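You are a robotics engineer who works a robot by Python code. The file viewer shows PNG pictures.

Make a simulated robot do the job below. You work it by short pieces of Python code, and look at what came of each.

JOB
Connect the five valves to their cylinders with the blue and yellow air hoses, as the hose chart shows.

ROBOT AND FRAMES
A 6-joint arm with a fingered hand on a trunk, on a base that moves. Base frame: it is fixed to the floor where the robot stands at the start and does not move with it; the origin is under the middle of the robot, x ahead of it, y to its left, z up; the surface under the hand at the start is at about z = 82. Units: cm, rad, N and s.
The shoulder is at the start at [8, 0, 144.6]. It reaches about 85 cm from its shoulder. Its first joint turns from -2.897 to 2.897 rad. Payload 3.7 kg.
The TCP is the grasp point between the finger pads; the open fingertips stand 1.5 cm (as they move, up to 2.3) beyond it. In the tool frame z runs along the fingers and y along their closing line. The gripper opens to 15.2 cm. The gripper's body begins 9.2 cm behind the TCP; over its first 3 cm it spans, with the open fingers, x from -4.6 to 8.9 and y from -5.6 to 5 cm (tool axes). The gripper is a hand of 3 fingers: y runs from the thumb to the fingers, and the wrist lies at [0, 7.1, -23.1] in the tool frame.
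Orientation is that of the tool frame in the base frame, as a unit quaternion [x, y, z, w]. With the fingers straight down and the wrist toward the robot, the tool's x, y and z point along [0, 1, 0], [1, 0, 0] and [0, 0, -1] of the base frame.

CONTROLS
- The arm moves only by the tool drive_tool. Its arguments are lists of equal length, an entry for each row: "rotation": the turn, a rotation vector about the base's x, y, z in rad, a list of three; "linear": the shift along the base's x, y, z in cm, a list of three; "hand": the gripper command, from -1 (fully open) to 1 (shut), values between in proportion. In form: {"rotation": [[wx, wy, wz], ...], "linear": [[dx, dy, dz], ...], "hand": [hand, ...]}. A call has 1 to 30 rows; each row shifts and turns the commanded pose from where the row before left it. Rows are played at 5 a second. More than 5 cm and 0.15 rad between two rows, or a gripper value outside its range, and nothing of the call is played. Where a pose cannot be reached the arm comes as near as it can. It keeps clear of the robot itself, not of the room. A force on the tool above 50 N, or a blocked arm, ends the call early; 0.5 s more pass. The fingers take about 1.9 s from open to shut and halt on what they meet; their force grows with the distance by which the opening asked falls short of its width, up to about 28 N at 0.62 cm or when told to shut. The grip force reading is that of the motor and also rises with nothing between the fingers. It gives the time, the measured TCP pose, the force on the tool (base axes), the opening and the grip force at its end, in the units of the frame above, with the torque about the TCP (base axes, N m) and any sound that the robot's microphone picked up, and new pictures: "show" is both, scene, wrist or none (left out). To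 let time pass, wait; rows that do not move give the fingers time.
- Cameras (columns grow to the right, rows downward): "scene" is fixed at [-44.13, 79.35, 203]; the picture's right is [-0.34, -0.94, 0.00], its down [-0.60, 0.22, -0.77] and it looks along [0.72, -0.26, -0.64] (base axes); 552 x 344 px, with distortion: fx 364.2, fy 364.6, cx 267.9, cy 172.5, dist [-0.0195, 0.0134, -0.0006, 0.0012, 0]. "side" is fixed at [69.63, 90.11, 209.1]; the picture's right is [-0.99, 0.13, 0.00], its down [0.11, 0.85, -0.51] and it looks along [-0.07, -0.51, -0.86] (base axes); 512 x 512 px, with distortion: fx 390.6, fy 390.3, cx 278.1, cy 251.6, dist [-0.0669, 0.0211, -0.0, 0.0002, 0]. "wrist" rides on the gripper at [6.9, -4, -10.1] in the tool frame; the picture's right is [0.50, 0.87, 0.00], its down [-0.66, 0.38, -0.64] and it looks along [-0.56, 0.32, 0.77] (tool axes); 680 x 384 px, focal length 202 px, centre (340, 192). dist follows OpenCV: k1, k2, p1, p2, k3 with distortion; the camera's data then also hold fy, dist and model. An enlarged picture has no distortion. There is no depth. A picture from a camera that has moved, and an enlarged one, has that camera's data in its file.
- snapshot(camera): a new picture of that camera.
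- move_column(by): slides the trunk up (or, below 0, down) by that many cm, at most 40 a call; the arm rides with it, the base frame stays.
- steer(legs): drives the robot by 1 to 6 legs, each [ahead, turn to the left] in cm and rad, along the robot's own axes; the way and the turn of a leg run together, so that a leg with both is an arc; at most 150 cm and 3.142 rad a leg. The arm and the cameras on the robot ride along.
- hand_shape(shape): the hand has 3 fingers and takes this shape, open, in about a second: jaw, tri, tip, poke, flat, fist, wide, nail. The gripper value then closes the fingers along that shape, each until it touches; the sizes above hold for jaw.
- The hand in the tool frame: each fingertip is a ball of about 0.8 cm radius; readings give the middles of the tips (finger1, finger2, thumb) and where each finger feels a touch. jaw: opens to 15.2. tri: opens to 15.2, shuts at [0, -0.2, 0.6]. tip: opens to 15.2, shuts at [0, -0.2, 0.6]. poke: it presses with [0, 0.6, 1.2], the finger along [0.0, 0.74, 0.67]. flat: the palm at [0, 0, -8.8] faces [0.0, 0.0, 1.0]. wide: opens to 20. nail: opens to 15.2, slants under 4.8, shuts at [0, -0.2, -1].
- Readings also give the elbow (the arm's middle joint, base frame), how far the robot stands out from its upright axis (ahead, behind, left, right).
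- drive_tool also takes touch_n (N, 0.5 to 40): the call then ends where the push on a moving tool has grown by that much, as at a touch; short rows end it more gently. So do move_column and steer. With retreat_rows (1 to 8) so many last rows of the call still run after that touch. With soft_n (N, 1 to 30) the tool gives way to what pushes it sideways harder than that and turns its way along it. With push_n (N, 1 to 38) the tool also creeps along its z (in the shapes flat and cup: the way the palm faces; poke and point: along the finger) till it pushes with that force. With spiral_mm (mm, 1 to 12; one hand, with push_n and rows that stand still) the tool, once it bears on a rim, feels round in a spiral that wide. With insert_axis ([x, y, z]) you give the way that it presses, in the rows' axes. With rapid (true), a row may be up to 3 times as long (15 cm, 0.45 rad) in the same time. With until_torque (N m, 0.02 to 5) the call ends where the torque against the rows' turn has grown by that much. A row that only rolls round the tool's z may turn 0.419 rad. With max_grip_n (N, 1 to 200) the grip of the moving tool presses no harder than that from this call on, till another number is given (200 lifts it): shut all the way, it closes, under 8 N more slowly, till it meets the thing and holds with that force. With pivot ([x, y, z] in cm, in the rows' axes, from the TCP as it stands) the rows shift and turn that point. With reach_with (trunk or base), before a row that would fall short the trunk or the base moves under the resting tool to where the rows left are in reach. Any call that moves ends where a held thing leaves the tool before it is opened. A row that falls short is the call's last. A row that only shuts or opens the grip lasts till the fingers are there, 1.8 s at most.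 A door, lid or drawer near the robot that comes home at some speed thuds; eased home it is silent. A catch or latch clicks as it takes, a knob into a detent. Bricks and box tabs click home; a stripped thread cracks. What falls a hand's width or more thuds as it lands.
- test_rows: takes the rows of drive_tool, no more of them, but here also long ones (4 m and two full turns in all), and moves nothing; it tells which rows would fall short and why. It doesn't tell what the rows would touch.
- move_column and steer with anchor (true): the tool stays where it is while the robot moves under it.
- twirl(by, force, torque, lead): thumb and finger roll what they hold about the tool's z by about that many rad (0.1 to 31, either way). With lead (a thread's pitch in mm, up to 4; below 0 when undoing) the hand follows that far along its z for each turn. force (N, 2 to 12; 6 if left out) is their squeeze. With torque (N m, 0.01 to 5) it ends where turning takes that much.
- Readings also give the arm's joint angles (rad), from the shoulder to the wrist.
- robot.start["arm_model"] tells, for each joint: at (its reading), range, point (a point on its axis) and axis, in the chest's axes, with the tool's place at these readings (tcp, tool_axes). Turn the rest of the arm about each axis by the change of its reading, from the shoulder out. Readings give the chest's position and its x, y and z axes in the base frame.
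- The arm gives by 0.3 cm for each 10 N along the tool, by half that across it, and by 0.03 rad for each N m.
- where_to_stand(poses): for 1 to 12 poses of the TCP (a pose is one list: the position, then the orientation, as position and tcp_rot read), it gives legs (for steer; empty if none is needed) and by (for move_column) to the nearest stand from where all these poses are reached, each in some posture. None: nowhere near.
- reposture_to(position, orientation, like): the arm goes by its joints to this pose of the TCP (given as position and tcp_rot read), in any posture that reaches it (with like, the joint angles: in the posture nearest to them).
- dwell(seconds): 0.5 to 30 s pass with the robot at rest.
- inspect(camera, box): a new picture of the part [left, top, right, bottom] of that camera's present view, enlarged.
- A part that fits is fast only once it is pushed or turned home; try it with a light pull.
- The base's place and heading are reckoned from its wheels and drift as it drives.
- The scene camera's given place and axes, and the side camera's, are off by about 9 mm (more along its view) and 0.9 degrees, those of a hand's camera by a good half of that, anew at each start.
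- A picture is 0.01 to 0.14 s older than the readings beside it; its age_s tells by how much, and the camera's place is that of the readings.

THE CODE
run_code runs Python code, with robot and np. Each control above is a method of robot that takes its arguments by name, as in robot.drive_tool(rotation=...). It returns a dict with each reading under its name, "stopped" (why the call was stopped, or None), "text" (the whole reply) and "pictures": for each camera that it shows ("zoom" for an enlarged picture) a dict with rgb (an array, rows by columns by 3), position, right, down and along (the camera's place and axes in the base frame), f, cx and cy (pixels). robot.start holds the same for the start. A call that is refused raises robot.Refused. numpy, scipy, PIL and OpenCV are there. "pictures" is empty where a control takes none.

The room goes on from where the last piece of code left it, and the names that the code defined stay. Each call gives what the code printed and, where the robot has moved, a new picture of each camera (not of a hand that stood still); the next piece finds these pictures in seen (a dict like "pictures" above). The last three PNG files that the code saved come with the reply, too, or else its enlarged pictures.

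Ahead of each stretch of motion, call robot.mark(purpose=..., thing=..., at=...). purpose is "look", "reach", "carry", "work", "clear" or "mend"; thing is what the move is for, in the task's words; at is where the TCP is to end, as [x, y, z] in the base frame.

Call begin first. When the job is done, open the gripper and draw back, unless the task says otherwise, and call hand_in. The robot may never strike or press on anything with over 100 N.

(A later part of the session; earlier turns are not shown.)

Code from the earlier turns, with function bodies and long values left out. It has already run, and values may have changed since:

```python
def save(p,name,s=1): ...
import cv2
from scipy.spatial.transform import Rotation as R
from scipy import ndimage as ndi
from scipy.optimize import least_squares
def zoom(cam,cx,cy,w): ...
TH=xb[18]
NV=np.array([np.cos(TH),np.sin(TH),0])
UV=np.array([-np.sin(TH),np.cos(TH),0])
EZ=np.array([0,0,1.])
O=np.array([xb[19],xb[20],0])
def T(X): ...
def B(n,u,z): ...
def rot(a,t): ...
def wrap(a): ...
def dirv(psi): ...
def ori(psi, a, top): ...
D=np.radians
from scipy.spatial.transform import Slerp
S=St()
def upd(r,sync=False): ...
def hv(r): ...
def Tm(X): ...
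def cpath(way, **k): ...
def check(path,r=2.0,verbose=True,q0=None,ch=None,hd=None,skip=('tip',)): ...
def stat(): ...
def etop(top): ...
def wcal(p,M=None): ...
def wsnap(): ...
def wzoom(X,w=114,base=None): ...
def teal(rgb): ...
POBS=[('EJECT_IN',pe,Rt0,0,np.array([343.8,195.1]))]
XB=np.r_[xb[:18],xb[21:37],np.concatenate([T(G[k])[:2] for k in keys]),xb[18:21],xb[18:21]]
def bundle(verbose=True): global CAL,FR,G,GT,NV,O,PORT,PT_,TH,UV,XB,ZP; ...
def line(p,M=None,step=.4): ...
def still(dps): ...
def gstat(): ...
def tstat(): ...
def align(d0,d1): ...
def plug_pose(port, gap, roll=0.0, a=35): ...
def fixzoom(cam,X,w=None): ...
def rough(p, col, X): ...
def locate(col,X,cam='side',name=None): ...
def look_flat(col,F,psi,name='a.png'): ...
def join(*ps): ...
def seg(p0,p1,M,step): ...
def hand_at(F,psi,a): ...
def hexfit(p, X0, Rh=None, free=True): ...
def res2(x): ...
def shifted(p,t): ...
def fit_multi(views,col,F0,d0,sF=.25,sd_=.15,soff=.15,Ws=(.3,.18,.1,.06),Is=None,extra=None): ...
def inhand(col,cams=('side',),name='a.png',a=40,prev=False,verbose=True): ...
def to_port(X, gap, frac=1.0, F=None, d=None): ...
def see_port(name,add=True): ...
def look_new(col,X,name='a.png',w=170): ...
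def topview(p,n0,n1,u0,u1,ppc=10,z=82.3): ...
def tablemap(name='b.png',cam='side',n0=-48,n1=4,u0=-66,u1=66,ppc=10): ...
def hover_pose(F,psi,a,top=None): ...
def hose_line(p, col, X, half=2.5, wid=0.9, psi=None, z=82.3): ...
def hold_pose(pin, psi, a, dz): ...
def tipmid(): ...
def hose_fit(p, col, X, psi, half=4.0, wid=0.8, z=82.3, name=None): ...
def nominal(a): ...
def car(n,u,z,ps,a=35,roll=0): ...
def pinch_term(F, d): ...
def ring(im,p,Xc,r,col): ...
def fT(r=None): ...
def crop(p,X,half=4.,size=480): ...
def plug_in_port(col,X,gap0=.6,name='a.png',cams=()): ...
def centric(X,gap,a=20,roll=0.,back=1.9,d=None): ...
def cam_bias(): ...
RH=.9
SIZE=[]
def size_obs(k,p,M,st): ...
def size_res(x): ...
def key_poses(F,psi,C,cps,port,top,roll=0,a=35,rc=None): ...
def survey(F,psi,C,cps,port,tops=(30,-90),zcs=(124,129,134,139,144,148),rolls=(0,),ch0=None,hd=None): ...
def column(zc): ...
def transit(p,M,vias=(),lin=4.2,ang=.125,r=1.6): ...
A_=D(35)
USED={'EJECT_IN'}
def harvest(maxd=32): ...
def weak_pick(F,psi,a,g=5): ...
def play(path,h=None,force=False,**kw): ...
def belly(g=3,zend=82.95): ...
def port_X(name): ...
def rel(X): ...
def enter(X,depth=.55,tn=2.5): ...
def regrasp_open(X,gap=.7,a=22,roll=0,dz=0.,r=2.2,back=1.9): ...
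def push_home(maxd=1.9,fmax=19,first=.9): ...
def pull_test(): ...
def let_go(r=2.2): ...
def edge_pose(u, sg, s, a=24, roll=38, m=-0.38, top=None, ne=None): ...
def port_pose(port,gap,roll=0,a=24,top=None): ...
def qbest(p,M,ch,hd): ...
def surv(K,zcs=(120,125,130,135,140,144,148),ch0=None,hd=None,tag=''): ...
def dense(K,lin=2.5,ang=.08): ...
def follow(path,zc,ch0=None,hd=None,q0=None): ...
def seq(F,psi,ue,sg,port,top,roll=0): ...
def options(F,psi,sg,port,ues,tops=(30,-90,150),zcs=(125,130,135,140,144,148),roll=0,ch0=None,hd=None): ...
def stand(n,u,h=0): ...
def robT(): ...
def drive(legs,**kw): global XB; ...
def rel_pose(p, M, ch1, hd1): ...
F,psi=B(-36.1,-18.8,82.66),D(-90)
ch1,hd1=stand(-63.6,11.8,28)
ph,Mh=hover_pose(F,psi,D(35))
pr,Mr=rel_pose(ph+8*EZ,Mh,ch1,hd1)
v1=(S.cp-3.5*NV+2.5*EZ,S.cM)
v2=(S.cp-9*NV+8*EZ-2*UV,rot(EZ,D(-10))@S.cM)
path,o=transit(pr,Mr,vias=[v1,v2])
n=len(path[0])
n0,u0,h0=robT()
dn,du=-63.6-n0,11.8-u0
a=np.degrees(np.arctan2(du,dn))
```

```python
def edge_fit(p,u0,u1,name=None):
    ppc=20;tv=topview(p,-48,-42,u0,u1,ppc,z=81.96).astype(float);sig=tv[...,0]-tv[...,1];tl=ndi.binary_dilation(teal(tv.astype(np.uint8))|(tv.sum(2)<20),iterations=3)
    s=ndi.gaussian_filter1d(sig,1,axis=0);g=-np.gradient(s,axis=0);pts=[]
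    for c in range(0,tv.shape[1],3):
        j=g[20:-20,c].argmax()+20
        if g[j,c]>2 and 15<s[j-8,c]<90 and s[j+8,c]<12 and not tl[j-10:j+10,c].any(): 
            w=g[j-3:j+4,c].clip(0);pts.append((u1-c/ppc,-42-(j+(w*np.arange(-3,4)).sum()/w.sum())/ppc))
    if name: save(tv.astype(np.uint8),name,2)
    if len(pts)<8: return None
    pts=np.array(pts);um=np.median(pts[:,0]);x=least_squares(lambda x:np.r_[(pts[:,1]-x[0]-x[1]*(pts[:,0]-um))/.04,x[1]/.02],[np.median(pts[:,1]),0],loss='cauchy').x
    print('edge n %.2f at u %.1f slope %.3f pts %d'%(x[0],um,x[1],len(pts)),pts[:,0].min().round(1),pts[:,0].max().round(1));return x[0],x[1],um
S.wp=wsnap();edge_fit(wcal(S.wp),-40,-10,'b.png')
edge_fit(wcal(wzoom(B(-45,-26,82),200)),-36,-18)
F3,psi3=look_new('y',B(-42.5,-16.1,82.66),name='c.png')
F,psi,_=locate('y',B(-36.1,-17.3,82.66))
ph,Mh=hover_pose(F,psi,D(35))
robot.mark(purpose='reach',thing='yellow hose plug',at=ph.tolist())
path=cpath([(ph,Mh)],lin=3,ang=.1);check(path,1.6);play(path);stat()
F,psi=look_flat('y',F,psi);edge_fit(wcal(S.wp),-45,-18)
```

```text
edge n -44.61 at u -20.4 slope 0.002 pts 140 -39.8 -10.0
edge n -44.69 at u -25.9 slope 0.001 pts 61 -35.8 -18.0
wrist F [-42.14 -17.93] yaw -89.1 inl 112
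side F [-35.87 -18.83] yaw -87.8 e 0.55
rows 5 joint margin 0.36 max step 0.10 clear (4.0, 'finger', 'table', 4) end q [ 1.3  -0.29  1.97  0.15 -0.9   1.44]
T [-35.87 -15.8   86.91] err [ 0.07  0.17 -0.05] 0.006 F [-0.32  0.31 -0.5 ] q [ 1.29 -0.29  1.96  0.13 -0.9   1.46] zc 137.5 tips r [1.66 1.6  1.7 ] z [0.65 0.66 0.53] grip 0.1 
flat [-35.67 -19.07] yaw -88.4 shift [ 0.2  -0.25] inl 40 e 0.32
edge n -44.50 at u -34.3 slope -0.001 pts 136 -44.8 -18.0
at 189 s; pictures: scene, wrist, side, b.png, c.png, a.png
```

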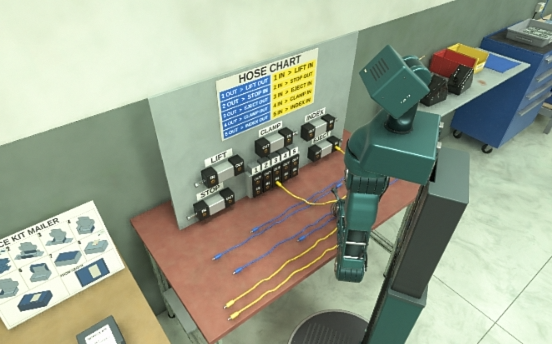

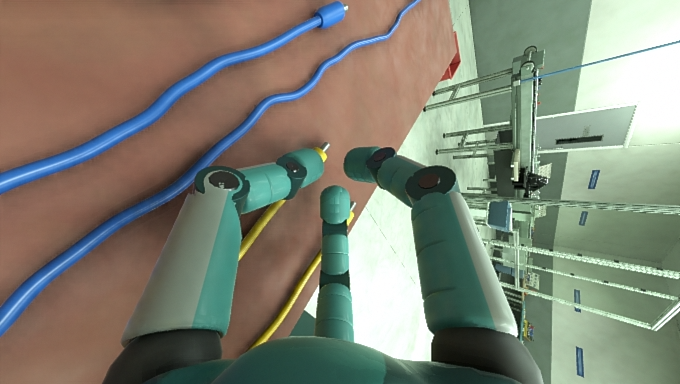

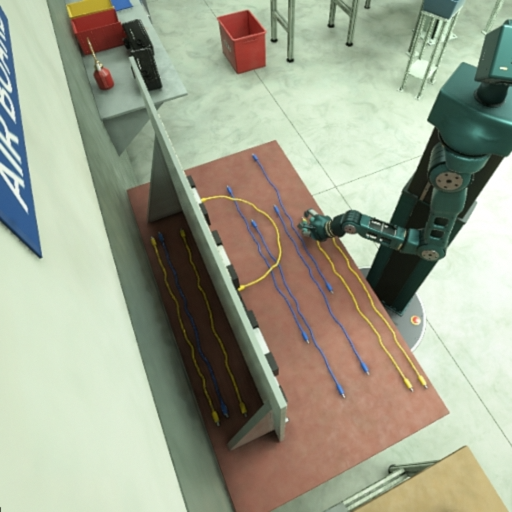

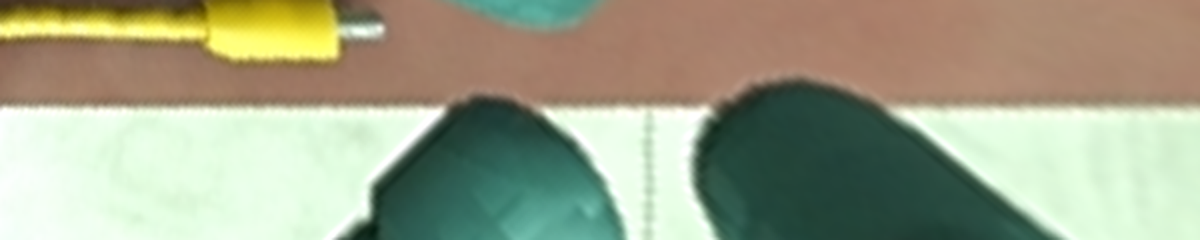

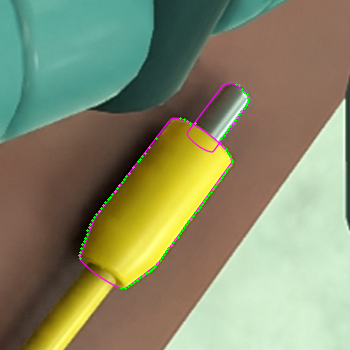

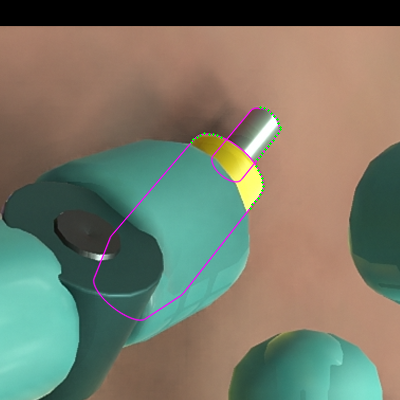

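```python
NE=-44.6
ok=weak_pick(F,psi,A_,g=5);print(ok);tstat()
if ok:
    pe,Me=edge_pose(-26,-1,2.3)
    robot.mark(purpose='carry',thing='yellow hose plug',at=pe.tolist())
    mid=(S.cp*.55+pe*.45);mid[2]=S.cp[2]+2.2
    path=cpath([(S.cp+1.2*EZ,S.cM),(mid,Slerp([0,1],R.from_matrix([S.cM,Me]))(.35).as_matrix()),(pe,Me)],lin=1.5,ang=.06);o=check(path,1.4)
    play(path,max_grip_n=6);stat();tstat()
    S.sink=.33;F_,d_=inhand('y',cams=('side',),a=36)
    S.wp=wsnap();edge_fit(wcal(S.wp),-45,-12,'c.png');save(S.wp,'b.png',2)
```

```text
pinch: tips z 82.97 F [-0.22 -0.03  0.8 ] w 1.48 g 2.7 tips r [0.99 1.56 1.49] z [0.42 0.59 0.65] touch [None, [-0.94, 0.22, 0.56], [-0.52, -1.1, 0.83]] 
True
F [-0.22 -0.03  0.8 ] w 1.48 g 2.7 tips r [0.99 1.56 1.49] z [0.42 0.59 0.65] touch [None, [-0.94, 0.22, 0.56], [-0.52, -1.1, 0.83]] 
 tips [[-35.57, -17.67, 84.55], [-36.97, -16.88, 83.08], [-34.26, -16.84, 83.01]] touch [[-36.22, -16.83, 83.08], [-34.87, -16.84, 82.68]]
rows 16 joint margin 0.68 max step 0.15 clear (1.5, 'finger', 'table', 0) end q [ 2.18 -0.17  1.38  1.62 -1.06  0.01]
T [-46.79 -25.47  84.36] err [-0.26 -0.05 -0.18] 0.003 F [ 0.38 -0.12 -0.7 ] q [ 2.2  -0.16  1.37  1.62 -1.06  0.  ] zc 137.5 tips r [0.99 1.52 1.49] z [0.42 0.69 0.65] grip 3.1 
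F [ 0.38 -0.12 -0.7 ] w 1.28 g 3.1 tips r [0.99 1.52 1.49] z [0.42 0.69 0.65] touch [None, [-1.21, 0.25, 0.81], [-0.55, -1.01, 0.76]] 
 tips [[-47.27, -26.25, 84.92], [-47.22, -25.79, 82.78], [-45.2, -25.77, 84.43]] touch [[-46.72, -25.84, 82.93], [-45.58, -25.77, 83.78]]
in hand: moved [-0.07  0.    0.48] turned 2.5 beta 33.6 inl [44, 45] | yaw -95.8 pitch 7.8 tip [-46.29 -29.39  83.67] offs [array([ 0.24, -0.14,  0.06])]
edge n -45.08 at u -37.5 slope -0.001 pts 99 -44.8 -30.0
at 196 s; pictures: scene, wrist, side, a.png, c.png, b.png
```

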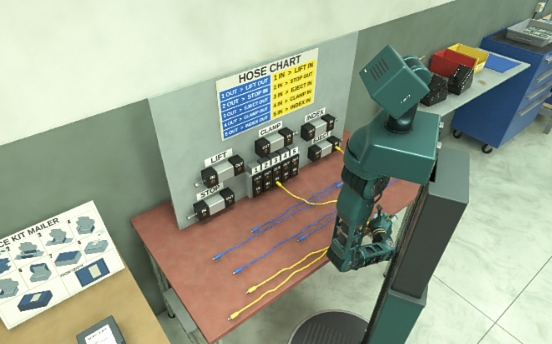

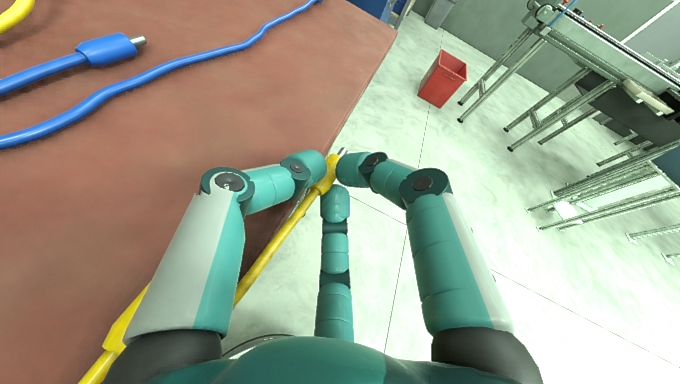

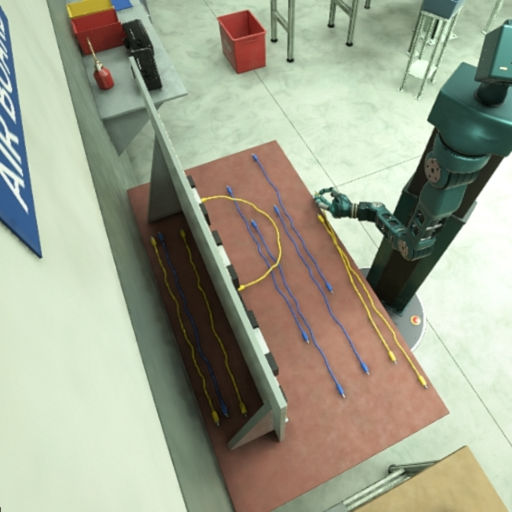

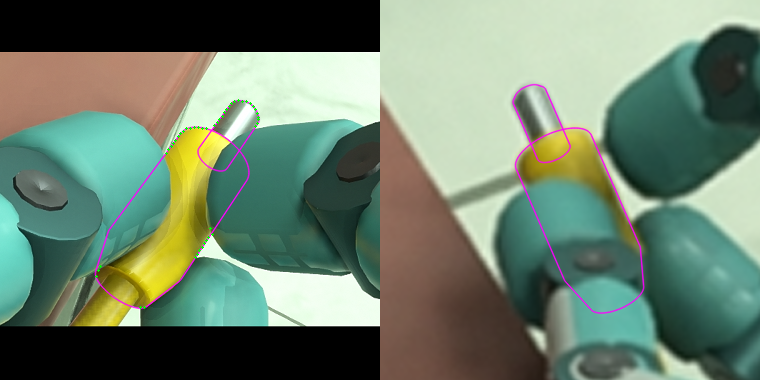

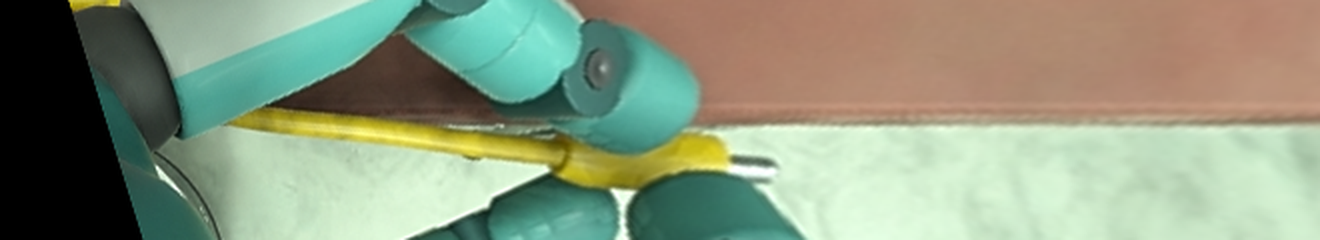

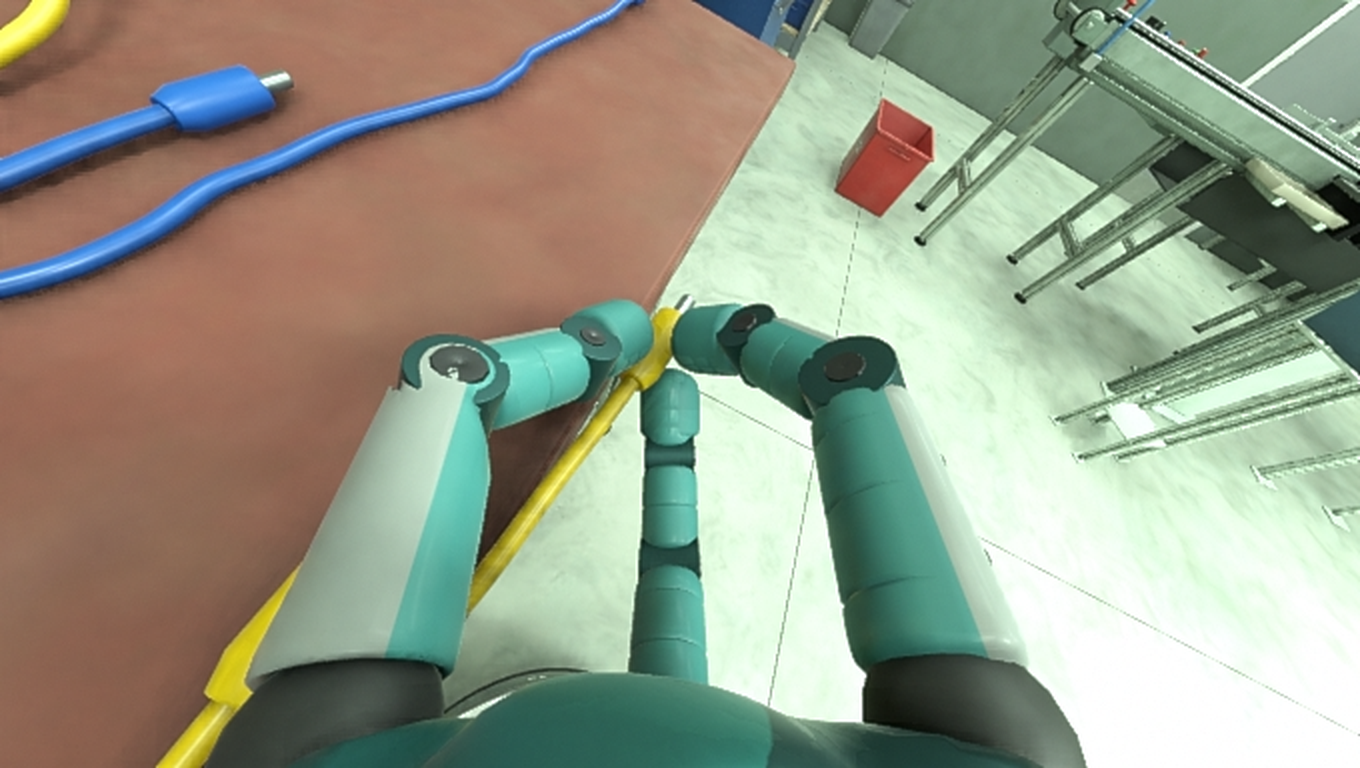

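```python
NE=-44.75
def edge_press(u,sg,s1=1.2,s2=0.,tn=8,g=3):
    off=S.cp-S.p;p1,Me=edge_pose(u,sg,s1);p2,_=edge_pose(u,sg,s2)
    r=play(join(line(p1+off,Me,.45),seg(p1+off,p2+off,Me,.2),(np.array([p2+off]),np.array([Me]))),max_grip_n=g,touch_n=tn)
    up=rot(dirv(sg*np.pi/2),-sg*D(38))@EZ;print('pressed, stopped',bool(r['stopped']),'s %.2f'%((S.p-p2)@up),'side %.2f'%((S.p-p2)@np.cross(dirv(sg*np.pi/2),up)));tstat()
robot.mark(purpose='work',thing='yellow hose plug',at=edge_pose(-26,-1,0)[0].tolist())
edge_press(-26,-1)
X_=B(-45,-26,82.5);a=crop(fixzoom('side',X_,60),X_,4,460);S.wp=wsnap();b=wcal(zoom('wrist',334,172,114))['rgb'];save(np.hstack([a,cv2.resize(b,(815,460))]),'b.png')
```

```text
pressed, stopped True s 0.77 side -0.21
F [-0.43 -1.02  2.8 ] w 1.48 g 3.1 tips r [0.99 1.44 1.63] z [0.42 0.55 0.59] touch [None, [-1.04, 0.17, 0.59], [-0.38, -1.14, 0.7]] 
 tips [[-46.05, -26.38, 84.02], [-45.99, -25.8, 81.99], [-43.86, -25.82, 83.59]] touch [[-45.49, -25.81, 82.27], [-44.26, -25.87, 83.08]]
at 199 s; pictures: scene, wrist, side, b.png
```

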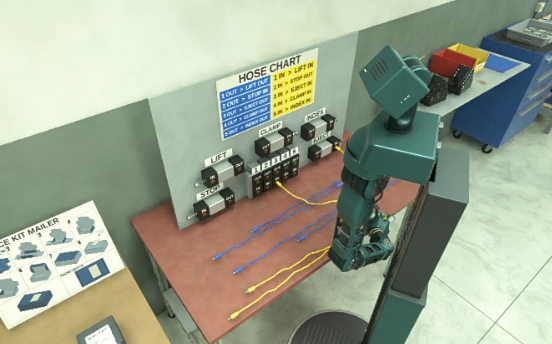

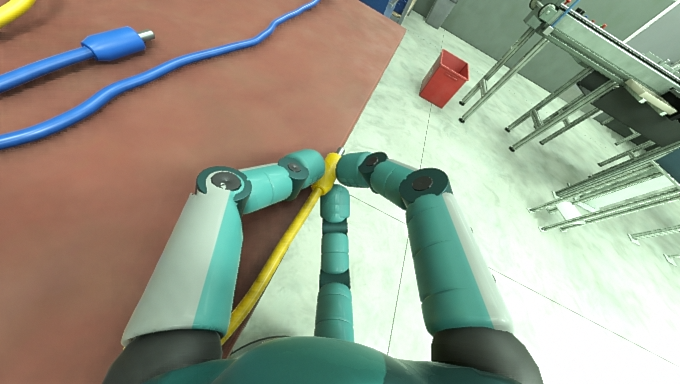

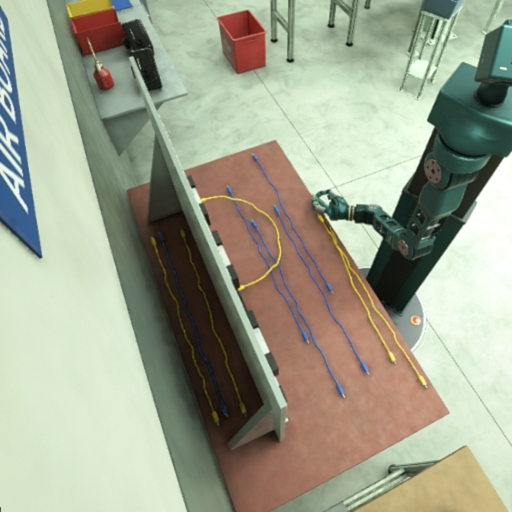

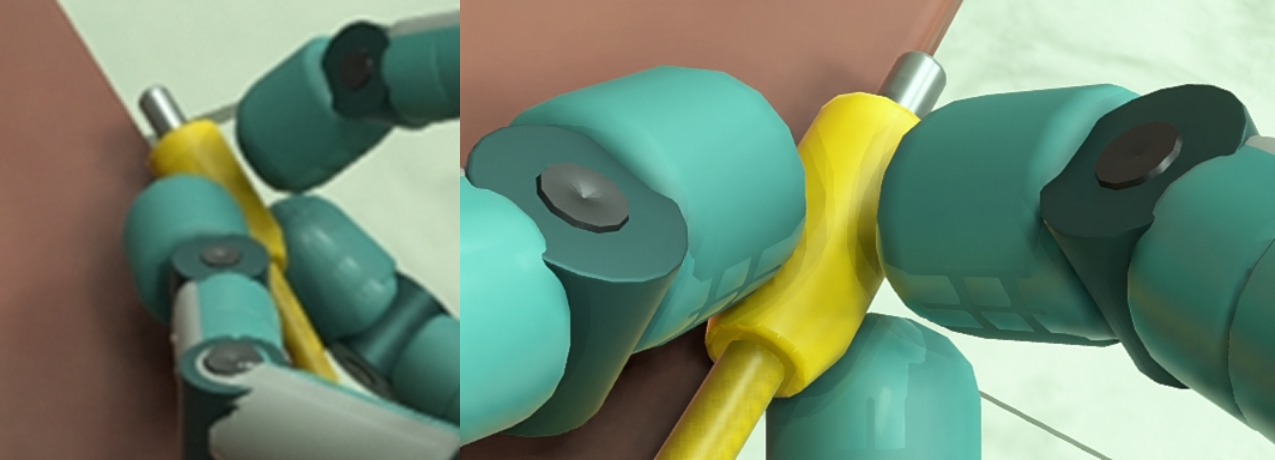

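```python
off=S.cp-S.p;p2,Me=edge_pose(-26,-1,.05)
play(still([0*EZ]*2),hv(1.7))
r=play(join(line(p2+off,Me,.2),(np.array([p2+off]),np.array([Me]))),touch_n=4);print(bool(r['stopped']));tstat()
X_=B(-45,-26,82.5);a=crop(fixzoom('side',X_,60),X_,4,460);S.wp=wsnap();b=wcal(zoom('wrist',334,172,114))['rgb'];save(np.hstack([a,cv2.resize(b,(815,460))]),'a.png')
```

```text
False
F [-1.08  0.24  1.6 ] w 1.82 g 0.1 tips r [1.43 1.59 1.74] z [0.48 0.59 0.57] touch [[0.71, 0.38, 0.76], None, None] 
 tips [[-45.99, -26.48, 83.54], [-45.81, -25.68, 81.03], [-43.52, -25.64, 82.77]] touch [[-45.59, -26.49, 82.99]]
at 201 s; pictures: scene, wrist, side, a.png
```

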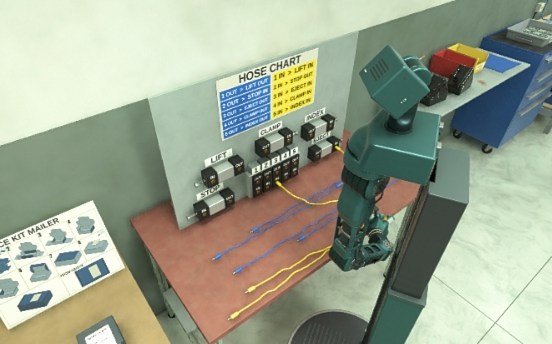

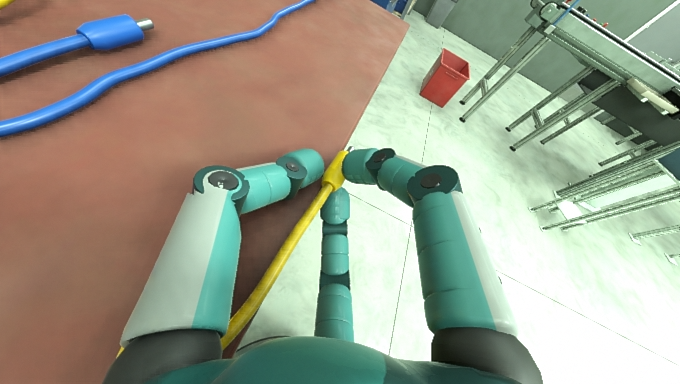

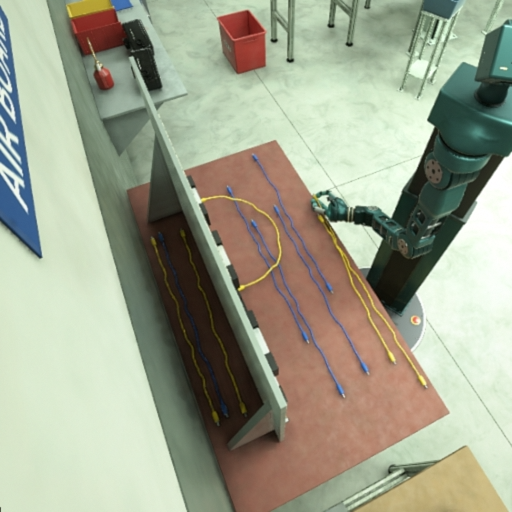

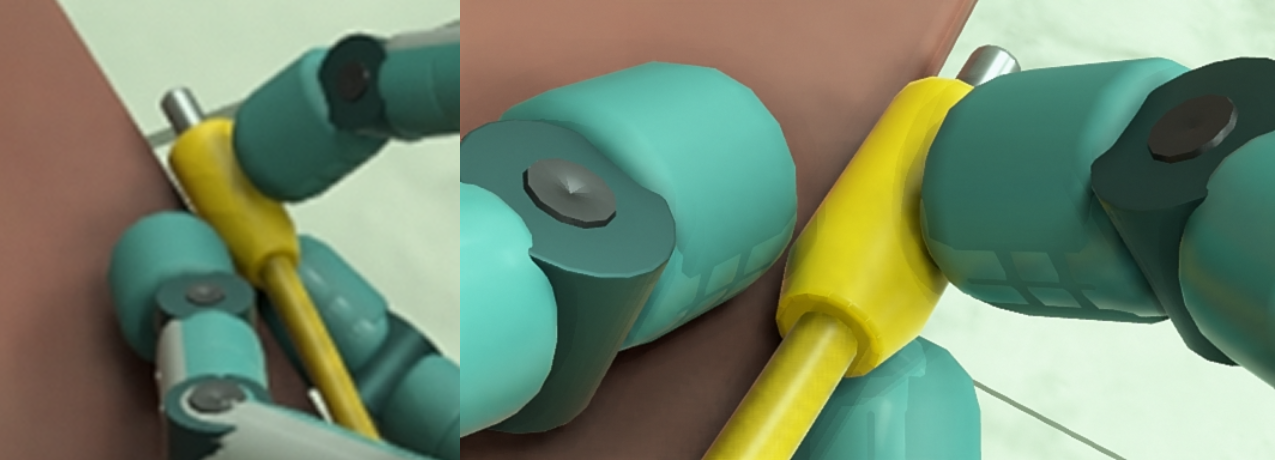

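```python
up=rot(dirv(-np.pi/2),D(38))@EZ
play(still([.04*up]*4),hv(1.0),max_grip_n=16);tstat()
play(still([.4*up,.7*up,.8*up+.3*EZ]));tstat()
def inhand3(col,cams=(),a=24,name='a.png',prev=False):
    e_=etop(S.top);ez=np.array([0,0,1.])
    if not prev: S.dt=np.cos(D(a))*ez+np.sin(D(a))*e_;S.Ft=S.tips.mean(0)+1.9*S.dt
    global pinch_term
    def pinch_term(F,d):
        ds=np.array([np.linalg.norm(np.cross(S.p+S.M@t-F,d)) for t in S.tips]);return list((ds-ds.mean())/.12*2)+[(ds.mean()-1.3)/.2*2]
    F,d=inhand(col,cams,name,prev=True);print(' lower tips behind F %.2f'%((F-tipmid())@d),'dist',[round(float(np.linalg.norm(np.cross(S.p+S.M@t-F,d))),2) for t in S.tips]);return F,d
F_,d_=inhand3('y',cams=('side',))
```

```text
F [ 0.7  -0.12  2.6 ] w 1.42 g 15.8 tips r [1.53 1.18 1.2 ] z [0.54 0.55 0.49] touch [[0.74, 0.49, 0.68], [-0.56, 0.3, 0.4], [0.05, -0.73, 0.61]] 
 tips [[-46.16, -26.75, 83.52], [-45.74, -25.92, 81.42], [-44.1, -25.85, 82.68]] touch [[-45.75, -26.62, 83.02], [-45.51, -25.87, 81.93], [-44.53, -26.07, 82.61]]
F [-0.72 -0.29  0.  ] w 1.41 g 11.6 tips r [1.53 1.18 1.2 ] z [0.54 0.55 0.49] touch [[0.8, 0.49, 0.7], [-0.45, 0.43, 0.4], [0.12, -0.68, 0.46]] 
 tips [[-47.34, -26.55, 85.31], [-46.93, -25.71, 83.21], [-45.28, -25.64, 84.48]] touch [[-46.94, -26.46, 84.86], [-46.84, -25.73, 83.81], [-45.8, -25.76, 84.51]]
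in hand: moved [-0.07  0.18  0.39] turned 8.5 beta 20.4 inl [37, 38] | yaw -92.7 pitch -8.2 tip [-46.65 -29.47  83.94] offs [array([ 0.27, -0.17,  0.08])]
 lower tips behind F 2.51 dist [1.26, 1.33, 1.18]
at 204 s; pictures: scene, wrist, side, a.png
```

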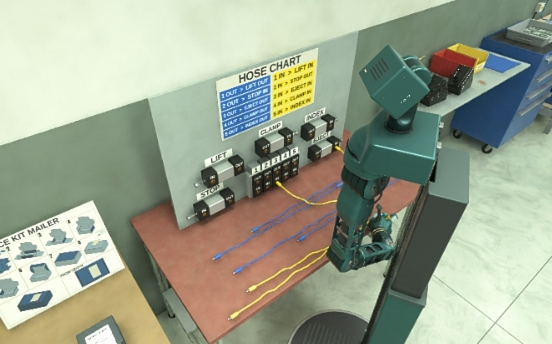

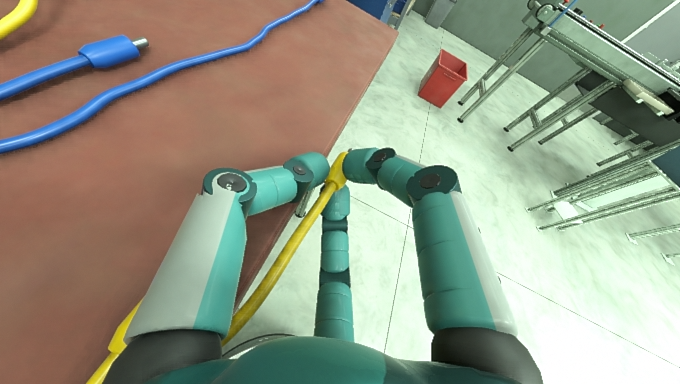

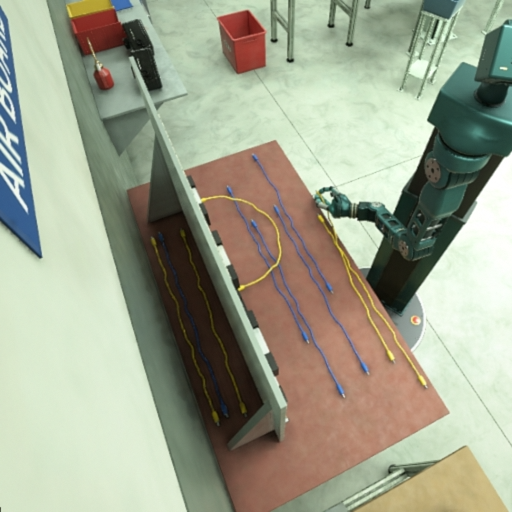

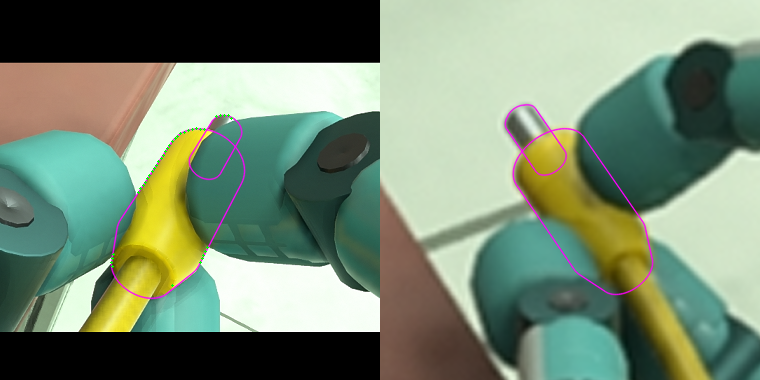

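```python
def pcar(n,u,z,ps,roll=0,pitch=0):
    # plug front face at (n,u,z), heading ps
    M=ori(0,D(24),S.top);M=align(M@S.dt,NV)@M;M=rot(EZ,D(ps))@rot(UV,D(pitch))@rot(NV,D(roll))@M;return B(n,u,z)-M@S.Ft,M
pp,Mp=plug_pose('2I',2.2,0,24)
way=[(S.cp+3*EZ+1*NV,S.cM),pcar(-33,-16,90,-55,15),pcar(-16,1,90,-12,0),pcar(-7.5,5.4,87,0),(pp,Mp)]
path=cpath(way,lin=3.,ang=.1);o=check(path,1.4)
if o and o[0]>.05 and o[1]<.35:
    robot.mark(purpose='carry',thing='yellow hose plug to valve 2 IN',at=pp.tolist())
    play(path);stat();tstat()
    harvest();bundle()
    X=port_X('2I');F_,d_=inhand3('y',cams=('scene',),prev=True);print(rel(X))
    save(S.wp,'b.png',2)
```

```text
rows 24 joint margin 0.51 max step 0.14 clear (1.9, 'finger', 'table', 23) end q [ 1.03  0.21  1.2   1.   -1.33 -0.22]
T [-6.5   5.62 85.84] err [-0.28  0.08 -0.33] 0.003 F [ 0.11 -1.3  -0.7 ] q [ 1.03  0.2   1.2   1.   -1.32 -0.23] zc 137.5 tips r [1.53 1.18 1.2 ] z [0.54 0.55 0.49] grip 11.8 
F [ 0.11 -1.3  -0.7 ] w 1.41 g 11.8 tips r [1.53 1.18 1.2 ] z [0.54 0.55 0.49] touch [[0.88, 0.52, 0.54], [-0.43, 0.33, 0.42], [0.08, -0.64, 0.46]] 
 tips [[-5.49, 5.68, 87.1], [-6.04, 4.63, 85.14], [-6.36, 6.68, 85.11]] touch [[-5.66, 5.72, 86.63], [-6.11, 5.16, 85.51], [-6.22, 6.25, 85.45]]
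ports [('1I', [0.4, -0.36, -0.42]), ('2I', [0.19, -0.41, -0.31]), ('4I', [0.54, -0.92, -0.49])]
cost 16.5/184 wrist [ 0.07  0.34 -0.13] [-0.24  0.53  0.56] sd [0.1  0.07 0.08] [0.22 0.28 0.27] 
layout [ 82.65   5.62  85.84  92.17   6.51  -0.11  33.15  89.3   27.15 104.81   0.1  107.83 -26.95 104.83 -32.98  89.25] 
frame [30.85 77.7  30.71] sd [1.32 0.14 0.1 ]
2I seen [-0.08  5.65 85.87] model [ 0.    5.62 85.84] e 0.92 n 171
in hand: moved [-0.22 -0.18 -0.17] turned 2.5 beta 18.0 inl [37, 36] | yaw 1.5 pitch -2.2 tip [-2.95  6.25 85.58] offs [array([-0.06, -0.01, -0.05])]
 lower tips behind F 2.24 dist [1.41, 1.23, 1.15]
[ 2.91 -0.61  0.27]
at 209 s; pictures: scene, wrist, side, a.png, b.png
```

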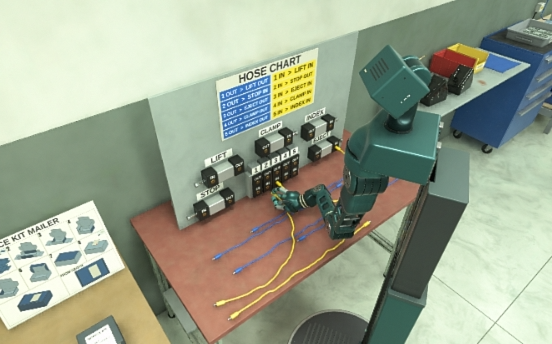

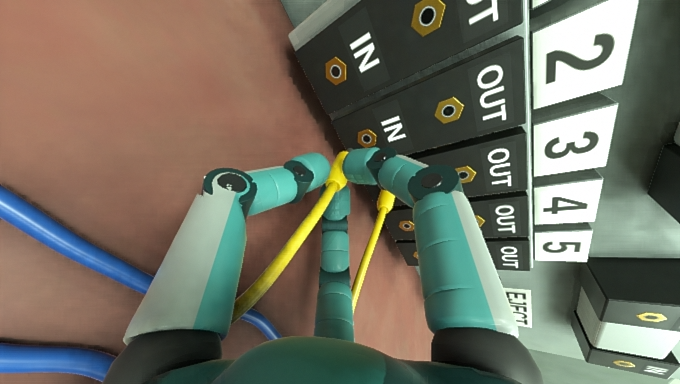

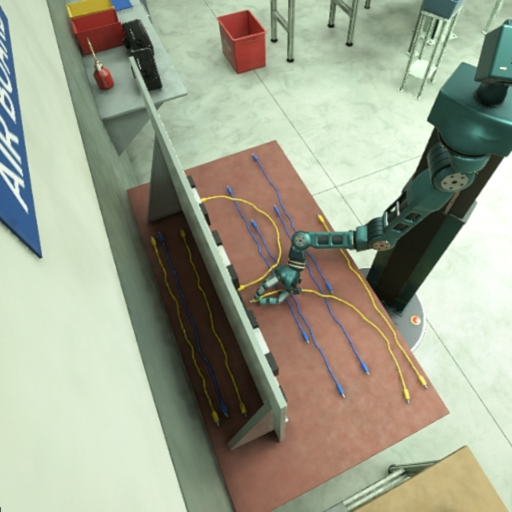

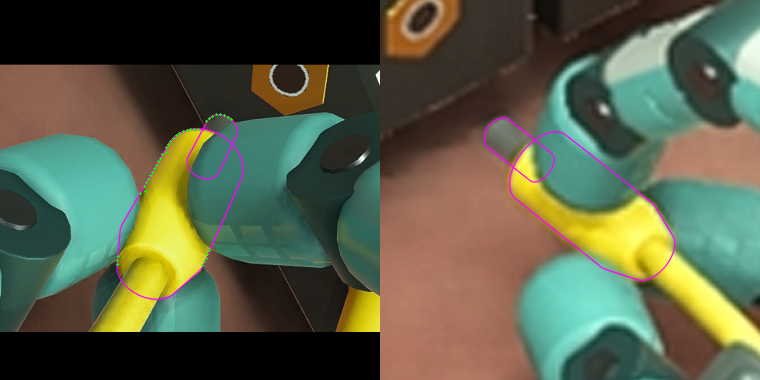

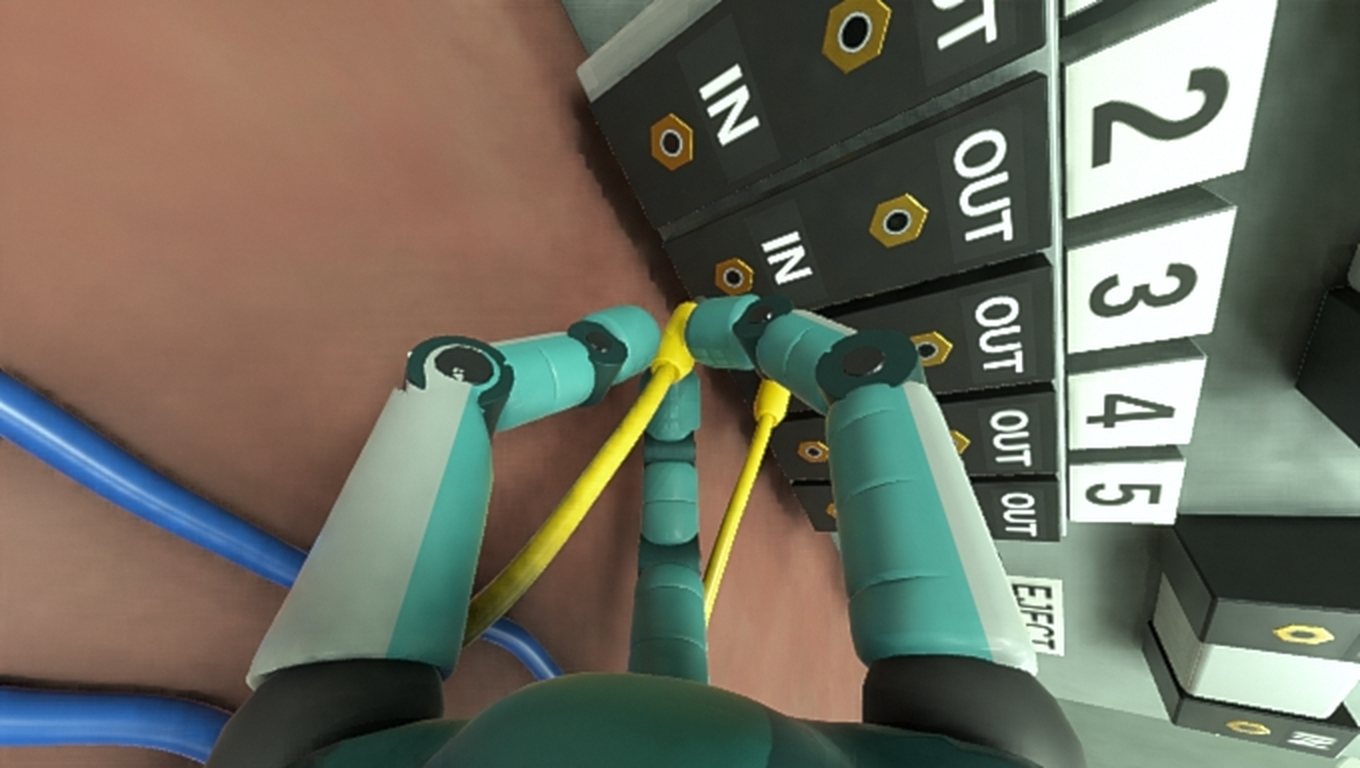

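```python
pn,Mn=to_port(X,.8)
play(line(pn,Mn,.6));stat();gstat()
Xp=X.copy();X=port_X('2I');F_,d_=inhand3('y',cams=('scene',),prev=True);print(T(X),rel(X),rel(Xp))
save(wcal(zoom('wrist',345,160,114)),'b.png')
```

```text
T [-4.49  5.44 86.07] err [-0.09  0.02 -0.22] 0.008 F [0.44 0.07 0.2 ] q [ 1.01  0.26  1.1   1.03 -1.24 -0.26] zc 137.5 tips r [1.53 1.18 1.2 ] z [0.54 0.55 0.49] grip 11.5 
F [0.44 0.07 0.2 ] w 1.38 g 11.5 tips r [1.53 1.18 1.2 ] z [0.54 0.55 0.49] touch [[0.92, 0.55, 0.59], [-0.4, 0.49, 0.38], [0.14, -0.61, 0.51]] 
2I seen [ 0.15  5.54 85.89] model [ 0.    5.62 85.84] e 1.26 n 128
in hand: moved [-0.02 -0.03 -0.12] turned 0.2 beta 17.8 inl [37, 39] | yaw 0.2 pitch -0.5 tip [-0.8   5.53 85.93] offs [array([ 0.01, -0.04,  0.03])]
 lower tips behind F 2.11 dist [1.41, 1.23, 1.16]
[ 0.08  5.57 85.93] [ 0.88  0.04 -0.01] [ 0.76  0.11 -0.08]
at 210 s; pictures: scene, wrist, side, a.png, b.png
```

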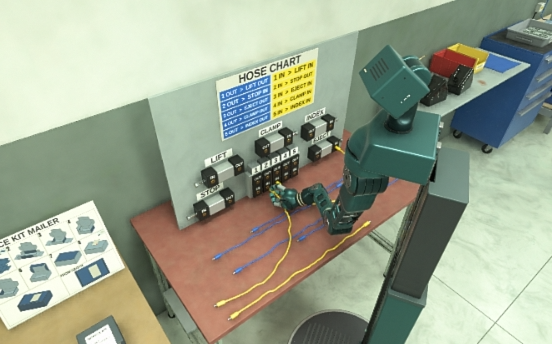

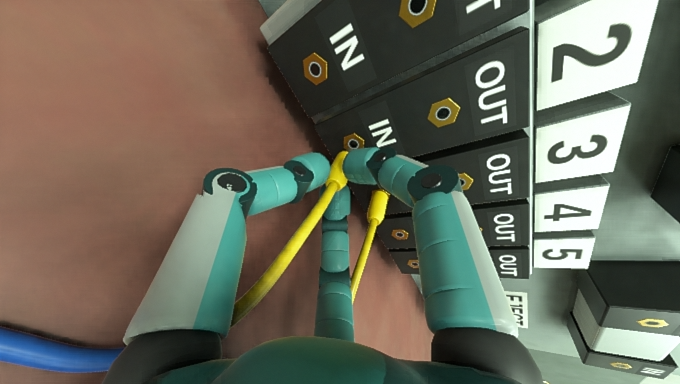

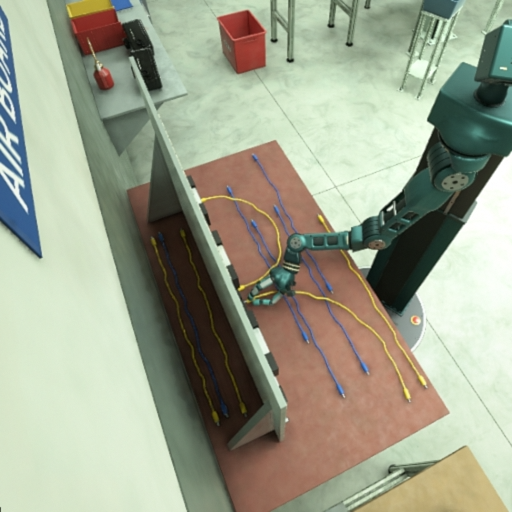

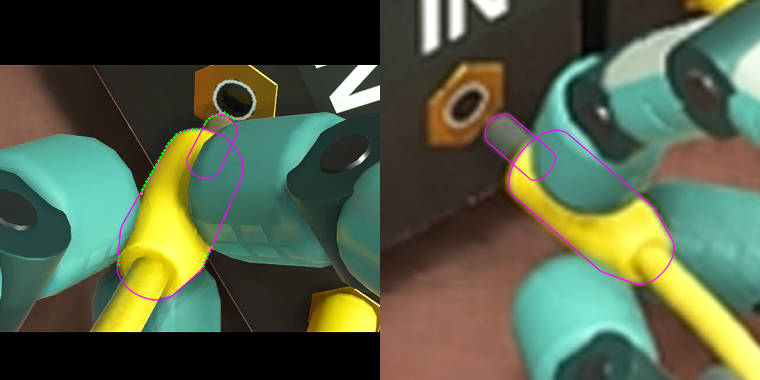

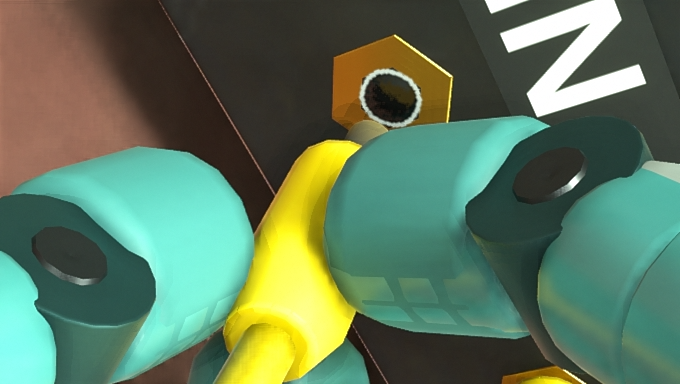

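```python
robot.mark(purpose='work',thing='yellow hose plug into valve 2 IN',at=(S.cp+2.1*NV).tolist())
def enter(X,depth=.6,tn=5):
    g0=rel(X)[0];pn,Mn=to_port(X,g0*.55);p2=pn+(g0*.55+depth)*NV;p0=S.p.copy()
    r=play(join(line(pn,Mn,.4),seg(pn,p2,Mn,.22),(np.array([p2]),np.array([Mn]))),touch_n=tn);dep=(S.p-p0)@NV-g0
    print('entered %.2f, stopped'%dep,bool(r['stopped']),end=' ');gstat();return dep
dep=enter(X)
if dep>.25:
    play(still([.1*NV]),1.0,max_grip_n=24)
    h=push_home(maxd=1.9,first=1.0);print(h)
tstat();S.wp=wsnap();save(wcal(zoom('wrist',335,170,130)),'b.png')
```

```text
entered 0.12, stopped True F [ 1.81 -0.26  1.1 ] w 1.39 g 15.5 tips r [1.41 1.03 1.11] z [0.4  0.52 0.4 ] touch [[0.84, 0.52, 0.58], [-0.39, 0.42, 0.35], [0.12, -0.69, 0.41]] 
F [ 1.81 -0.26  1.1 ] w 1.39 g 15.5 tips r [1.41 1.03 1.11] z [0.4  0.52 0.4 ] touch [[0.84, 0.52, 0.58], [-0.39, 0.42, 0.35], [0.12, -0.69, 0.41]] 
 tips [[-2.71, 5.6, 87.34], [-3.05, 4.61, 85.48], [-3.37, 6.45, 85.44]] touch [[-2.66, 5.54, 86.88], [-3.14, 4.95, 85.88], [-3.24, 6.16, 85.74]]
at 212 s; pictures: scene, wrist, side, b.png
```

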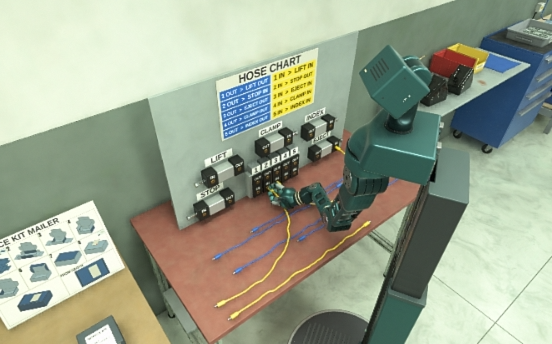

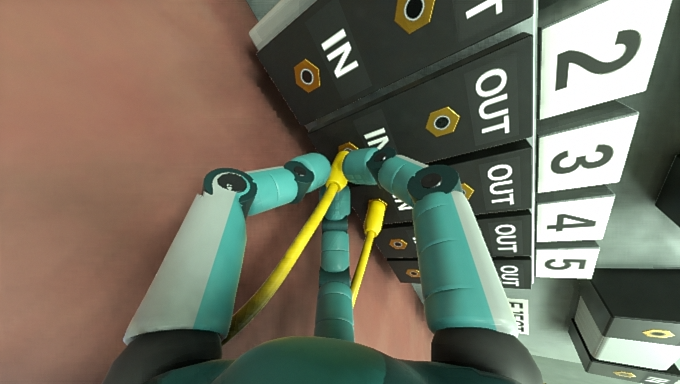

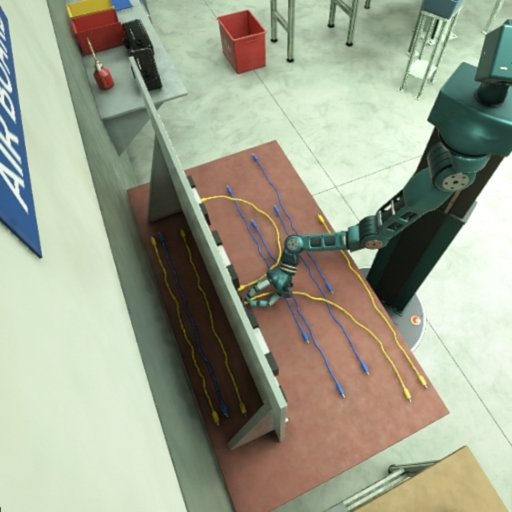

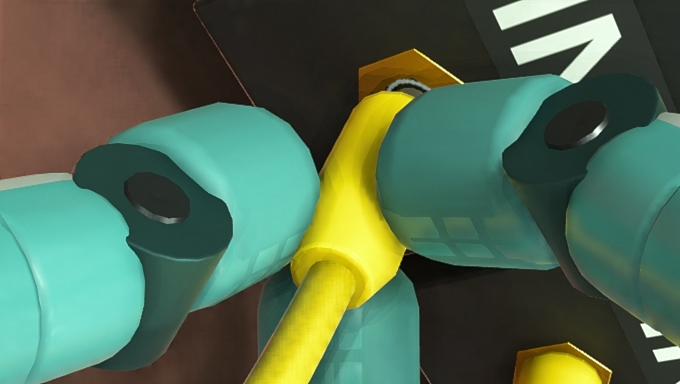

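```python
print(S.r['text'].split('\n')[-1]);stat()
F_,d_,gap=plug_in_port('y',X,.7,cams=('scene',))
print('lower tips behind F',(F_-tipmid())@d_)
```

```text
stopped in row 7: the force on the tool changed by as much as was asked; the commanded pose now lies on the row's line, as far along as the tool got
T [-3.49  5.48 86.1 ] err [0. 0. 0.] 0.000 F [ 1.81 -0.26  1.1 ] q [ 1.    0.29  1.04  1.05 -1.22 -0.29] zc 137.42 tips r [1.41 1.03 1.11] z [0.4  0.52 0.4 ] grip 15.5 
gap 0.96 yaw -0.1 pitch -1.7 inl [33, 26]
lower tips behind F 2.308804855969649
at 212 s; pictures: a.png
```

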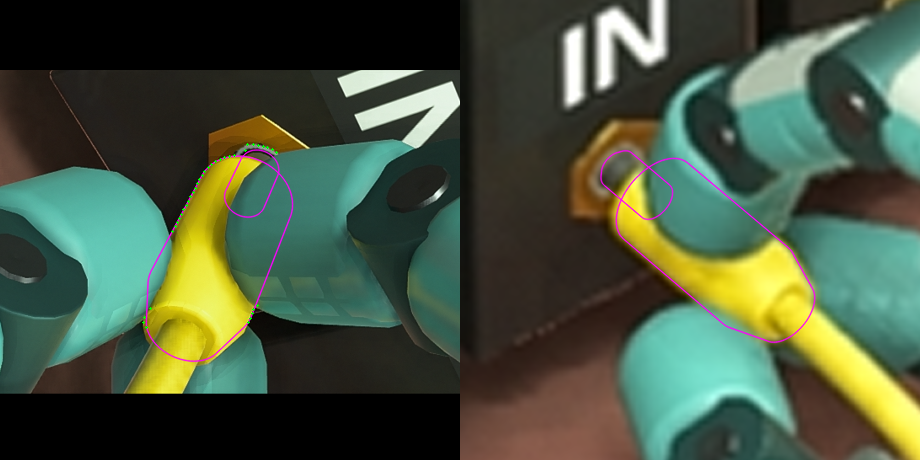

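```python
play(still([.2*NV,.2*NV]),1.0,max_grip_n=24)
h=push_home(maxd=1.9,first=.9);print(h);tstat()
S.wp=wsnap();save(wcal(zoom('wrist',335,170,130)),'b.png')
if h:
    ok=pull_test();print(ok)
    if ok:
        robot.mark(purpose='clear',thing='yellow hose plug in valve 2 IN',at=S.cp.tolist())
        let_go();USED.add('2I');S.wp=wsnap();plug_in_port('y',X,.1);tablemap('c.png')
```

```text
push 0.90 moved 0.30 [-12.1  -0.7   2.8] None
HEARD snap
 push 1.20 moved 0.43 [-12.4  -0.4   3.7] snap
snap
F [-12.42  -0.45   3.7 ] w 1.53 g 24.4 tips r [1.43 1.12 1.11] z [0.36 0.41 0.4 ] touch [[0.88, 0.47, 0.56], [-0.42, 0.3, 0.37], [0.07, -0.59, 0.35]] 
 tips [[-1.96, 5.66, 87.37], [-2.38, 4.57, 85.46], [-2.58, 6.48, 85.45]] touch [[-1.89, 5.63, 86.9], [-2.37, 5.07, 85.8], [-2.5, 6.07, 85.78]]
pull [6.8 1.1 0.1] moved 0.04
True
F [-0.48  0.47  0.2 ] w 2.85 g 0.0 tips r [2.17 2.4  2.22] z [0.63 0.66 0.61] touch None 
gap 0.19 yaw 2.0 pitch -0.3 inl [74]
at 219 s; pictures: scene, wrist, side, b.png, a.png, c.png
```

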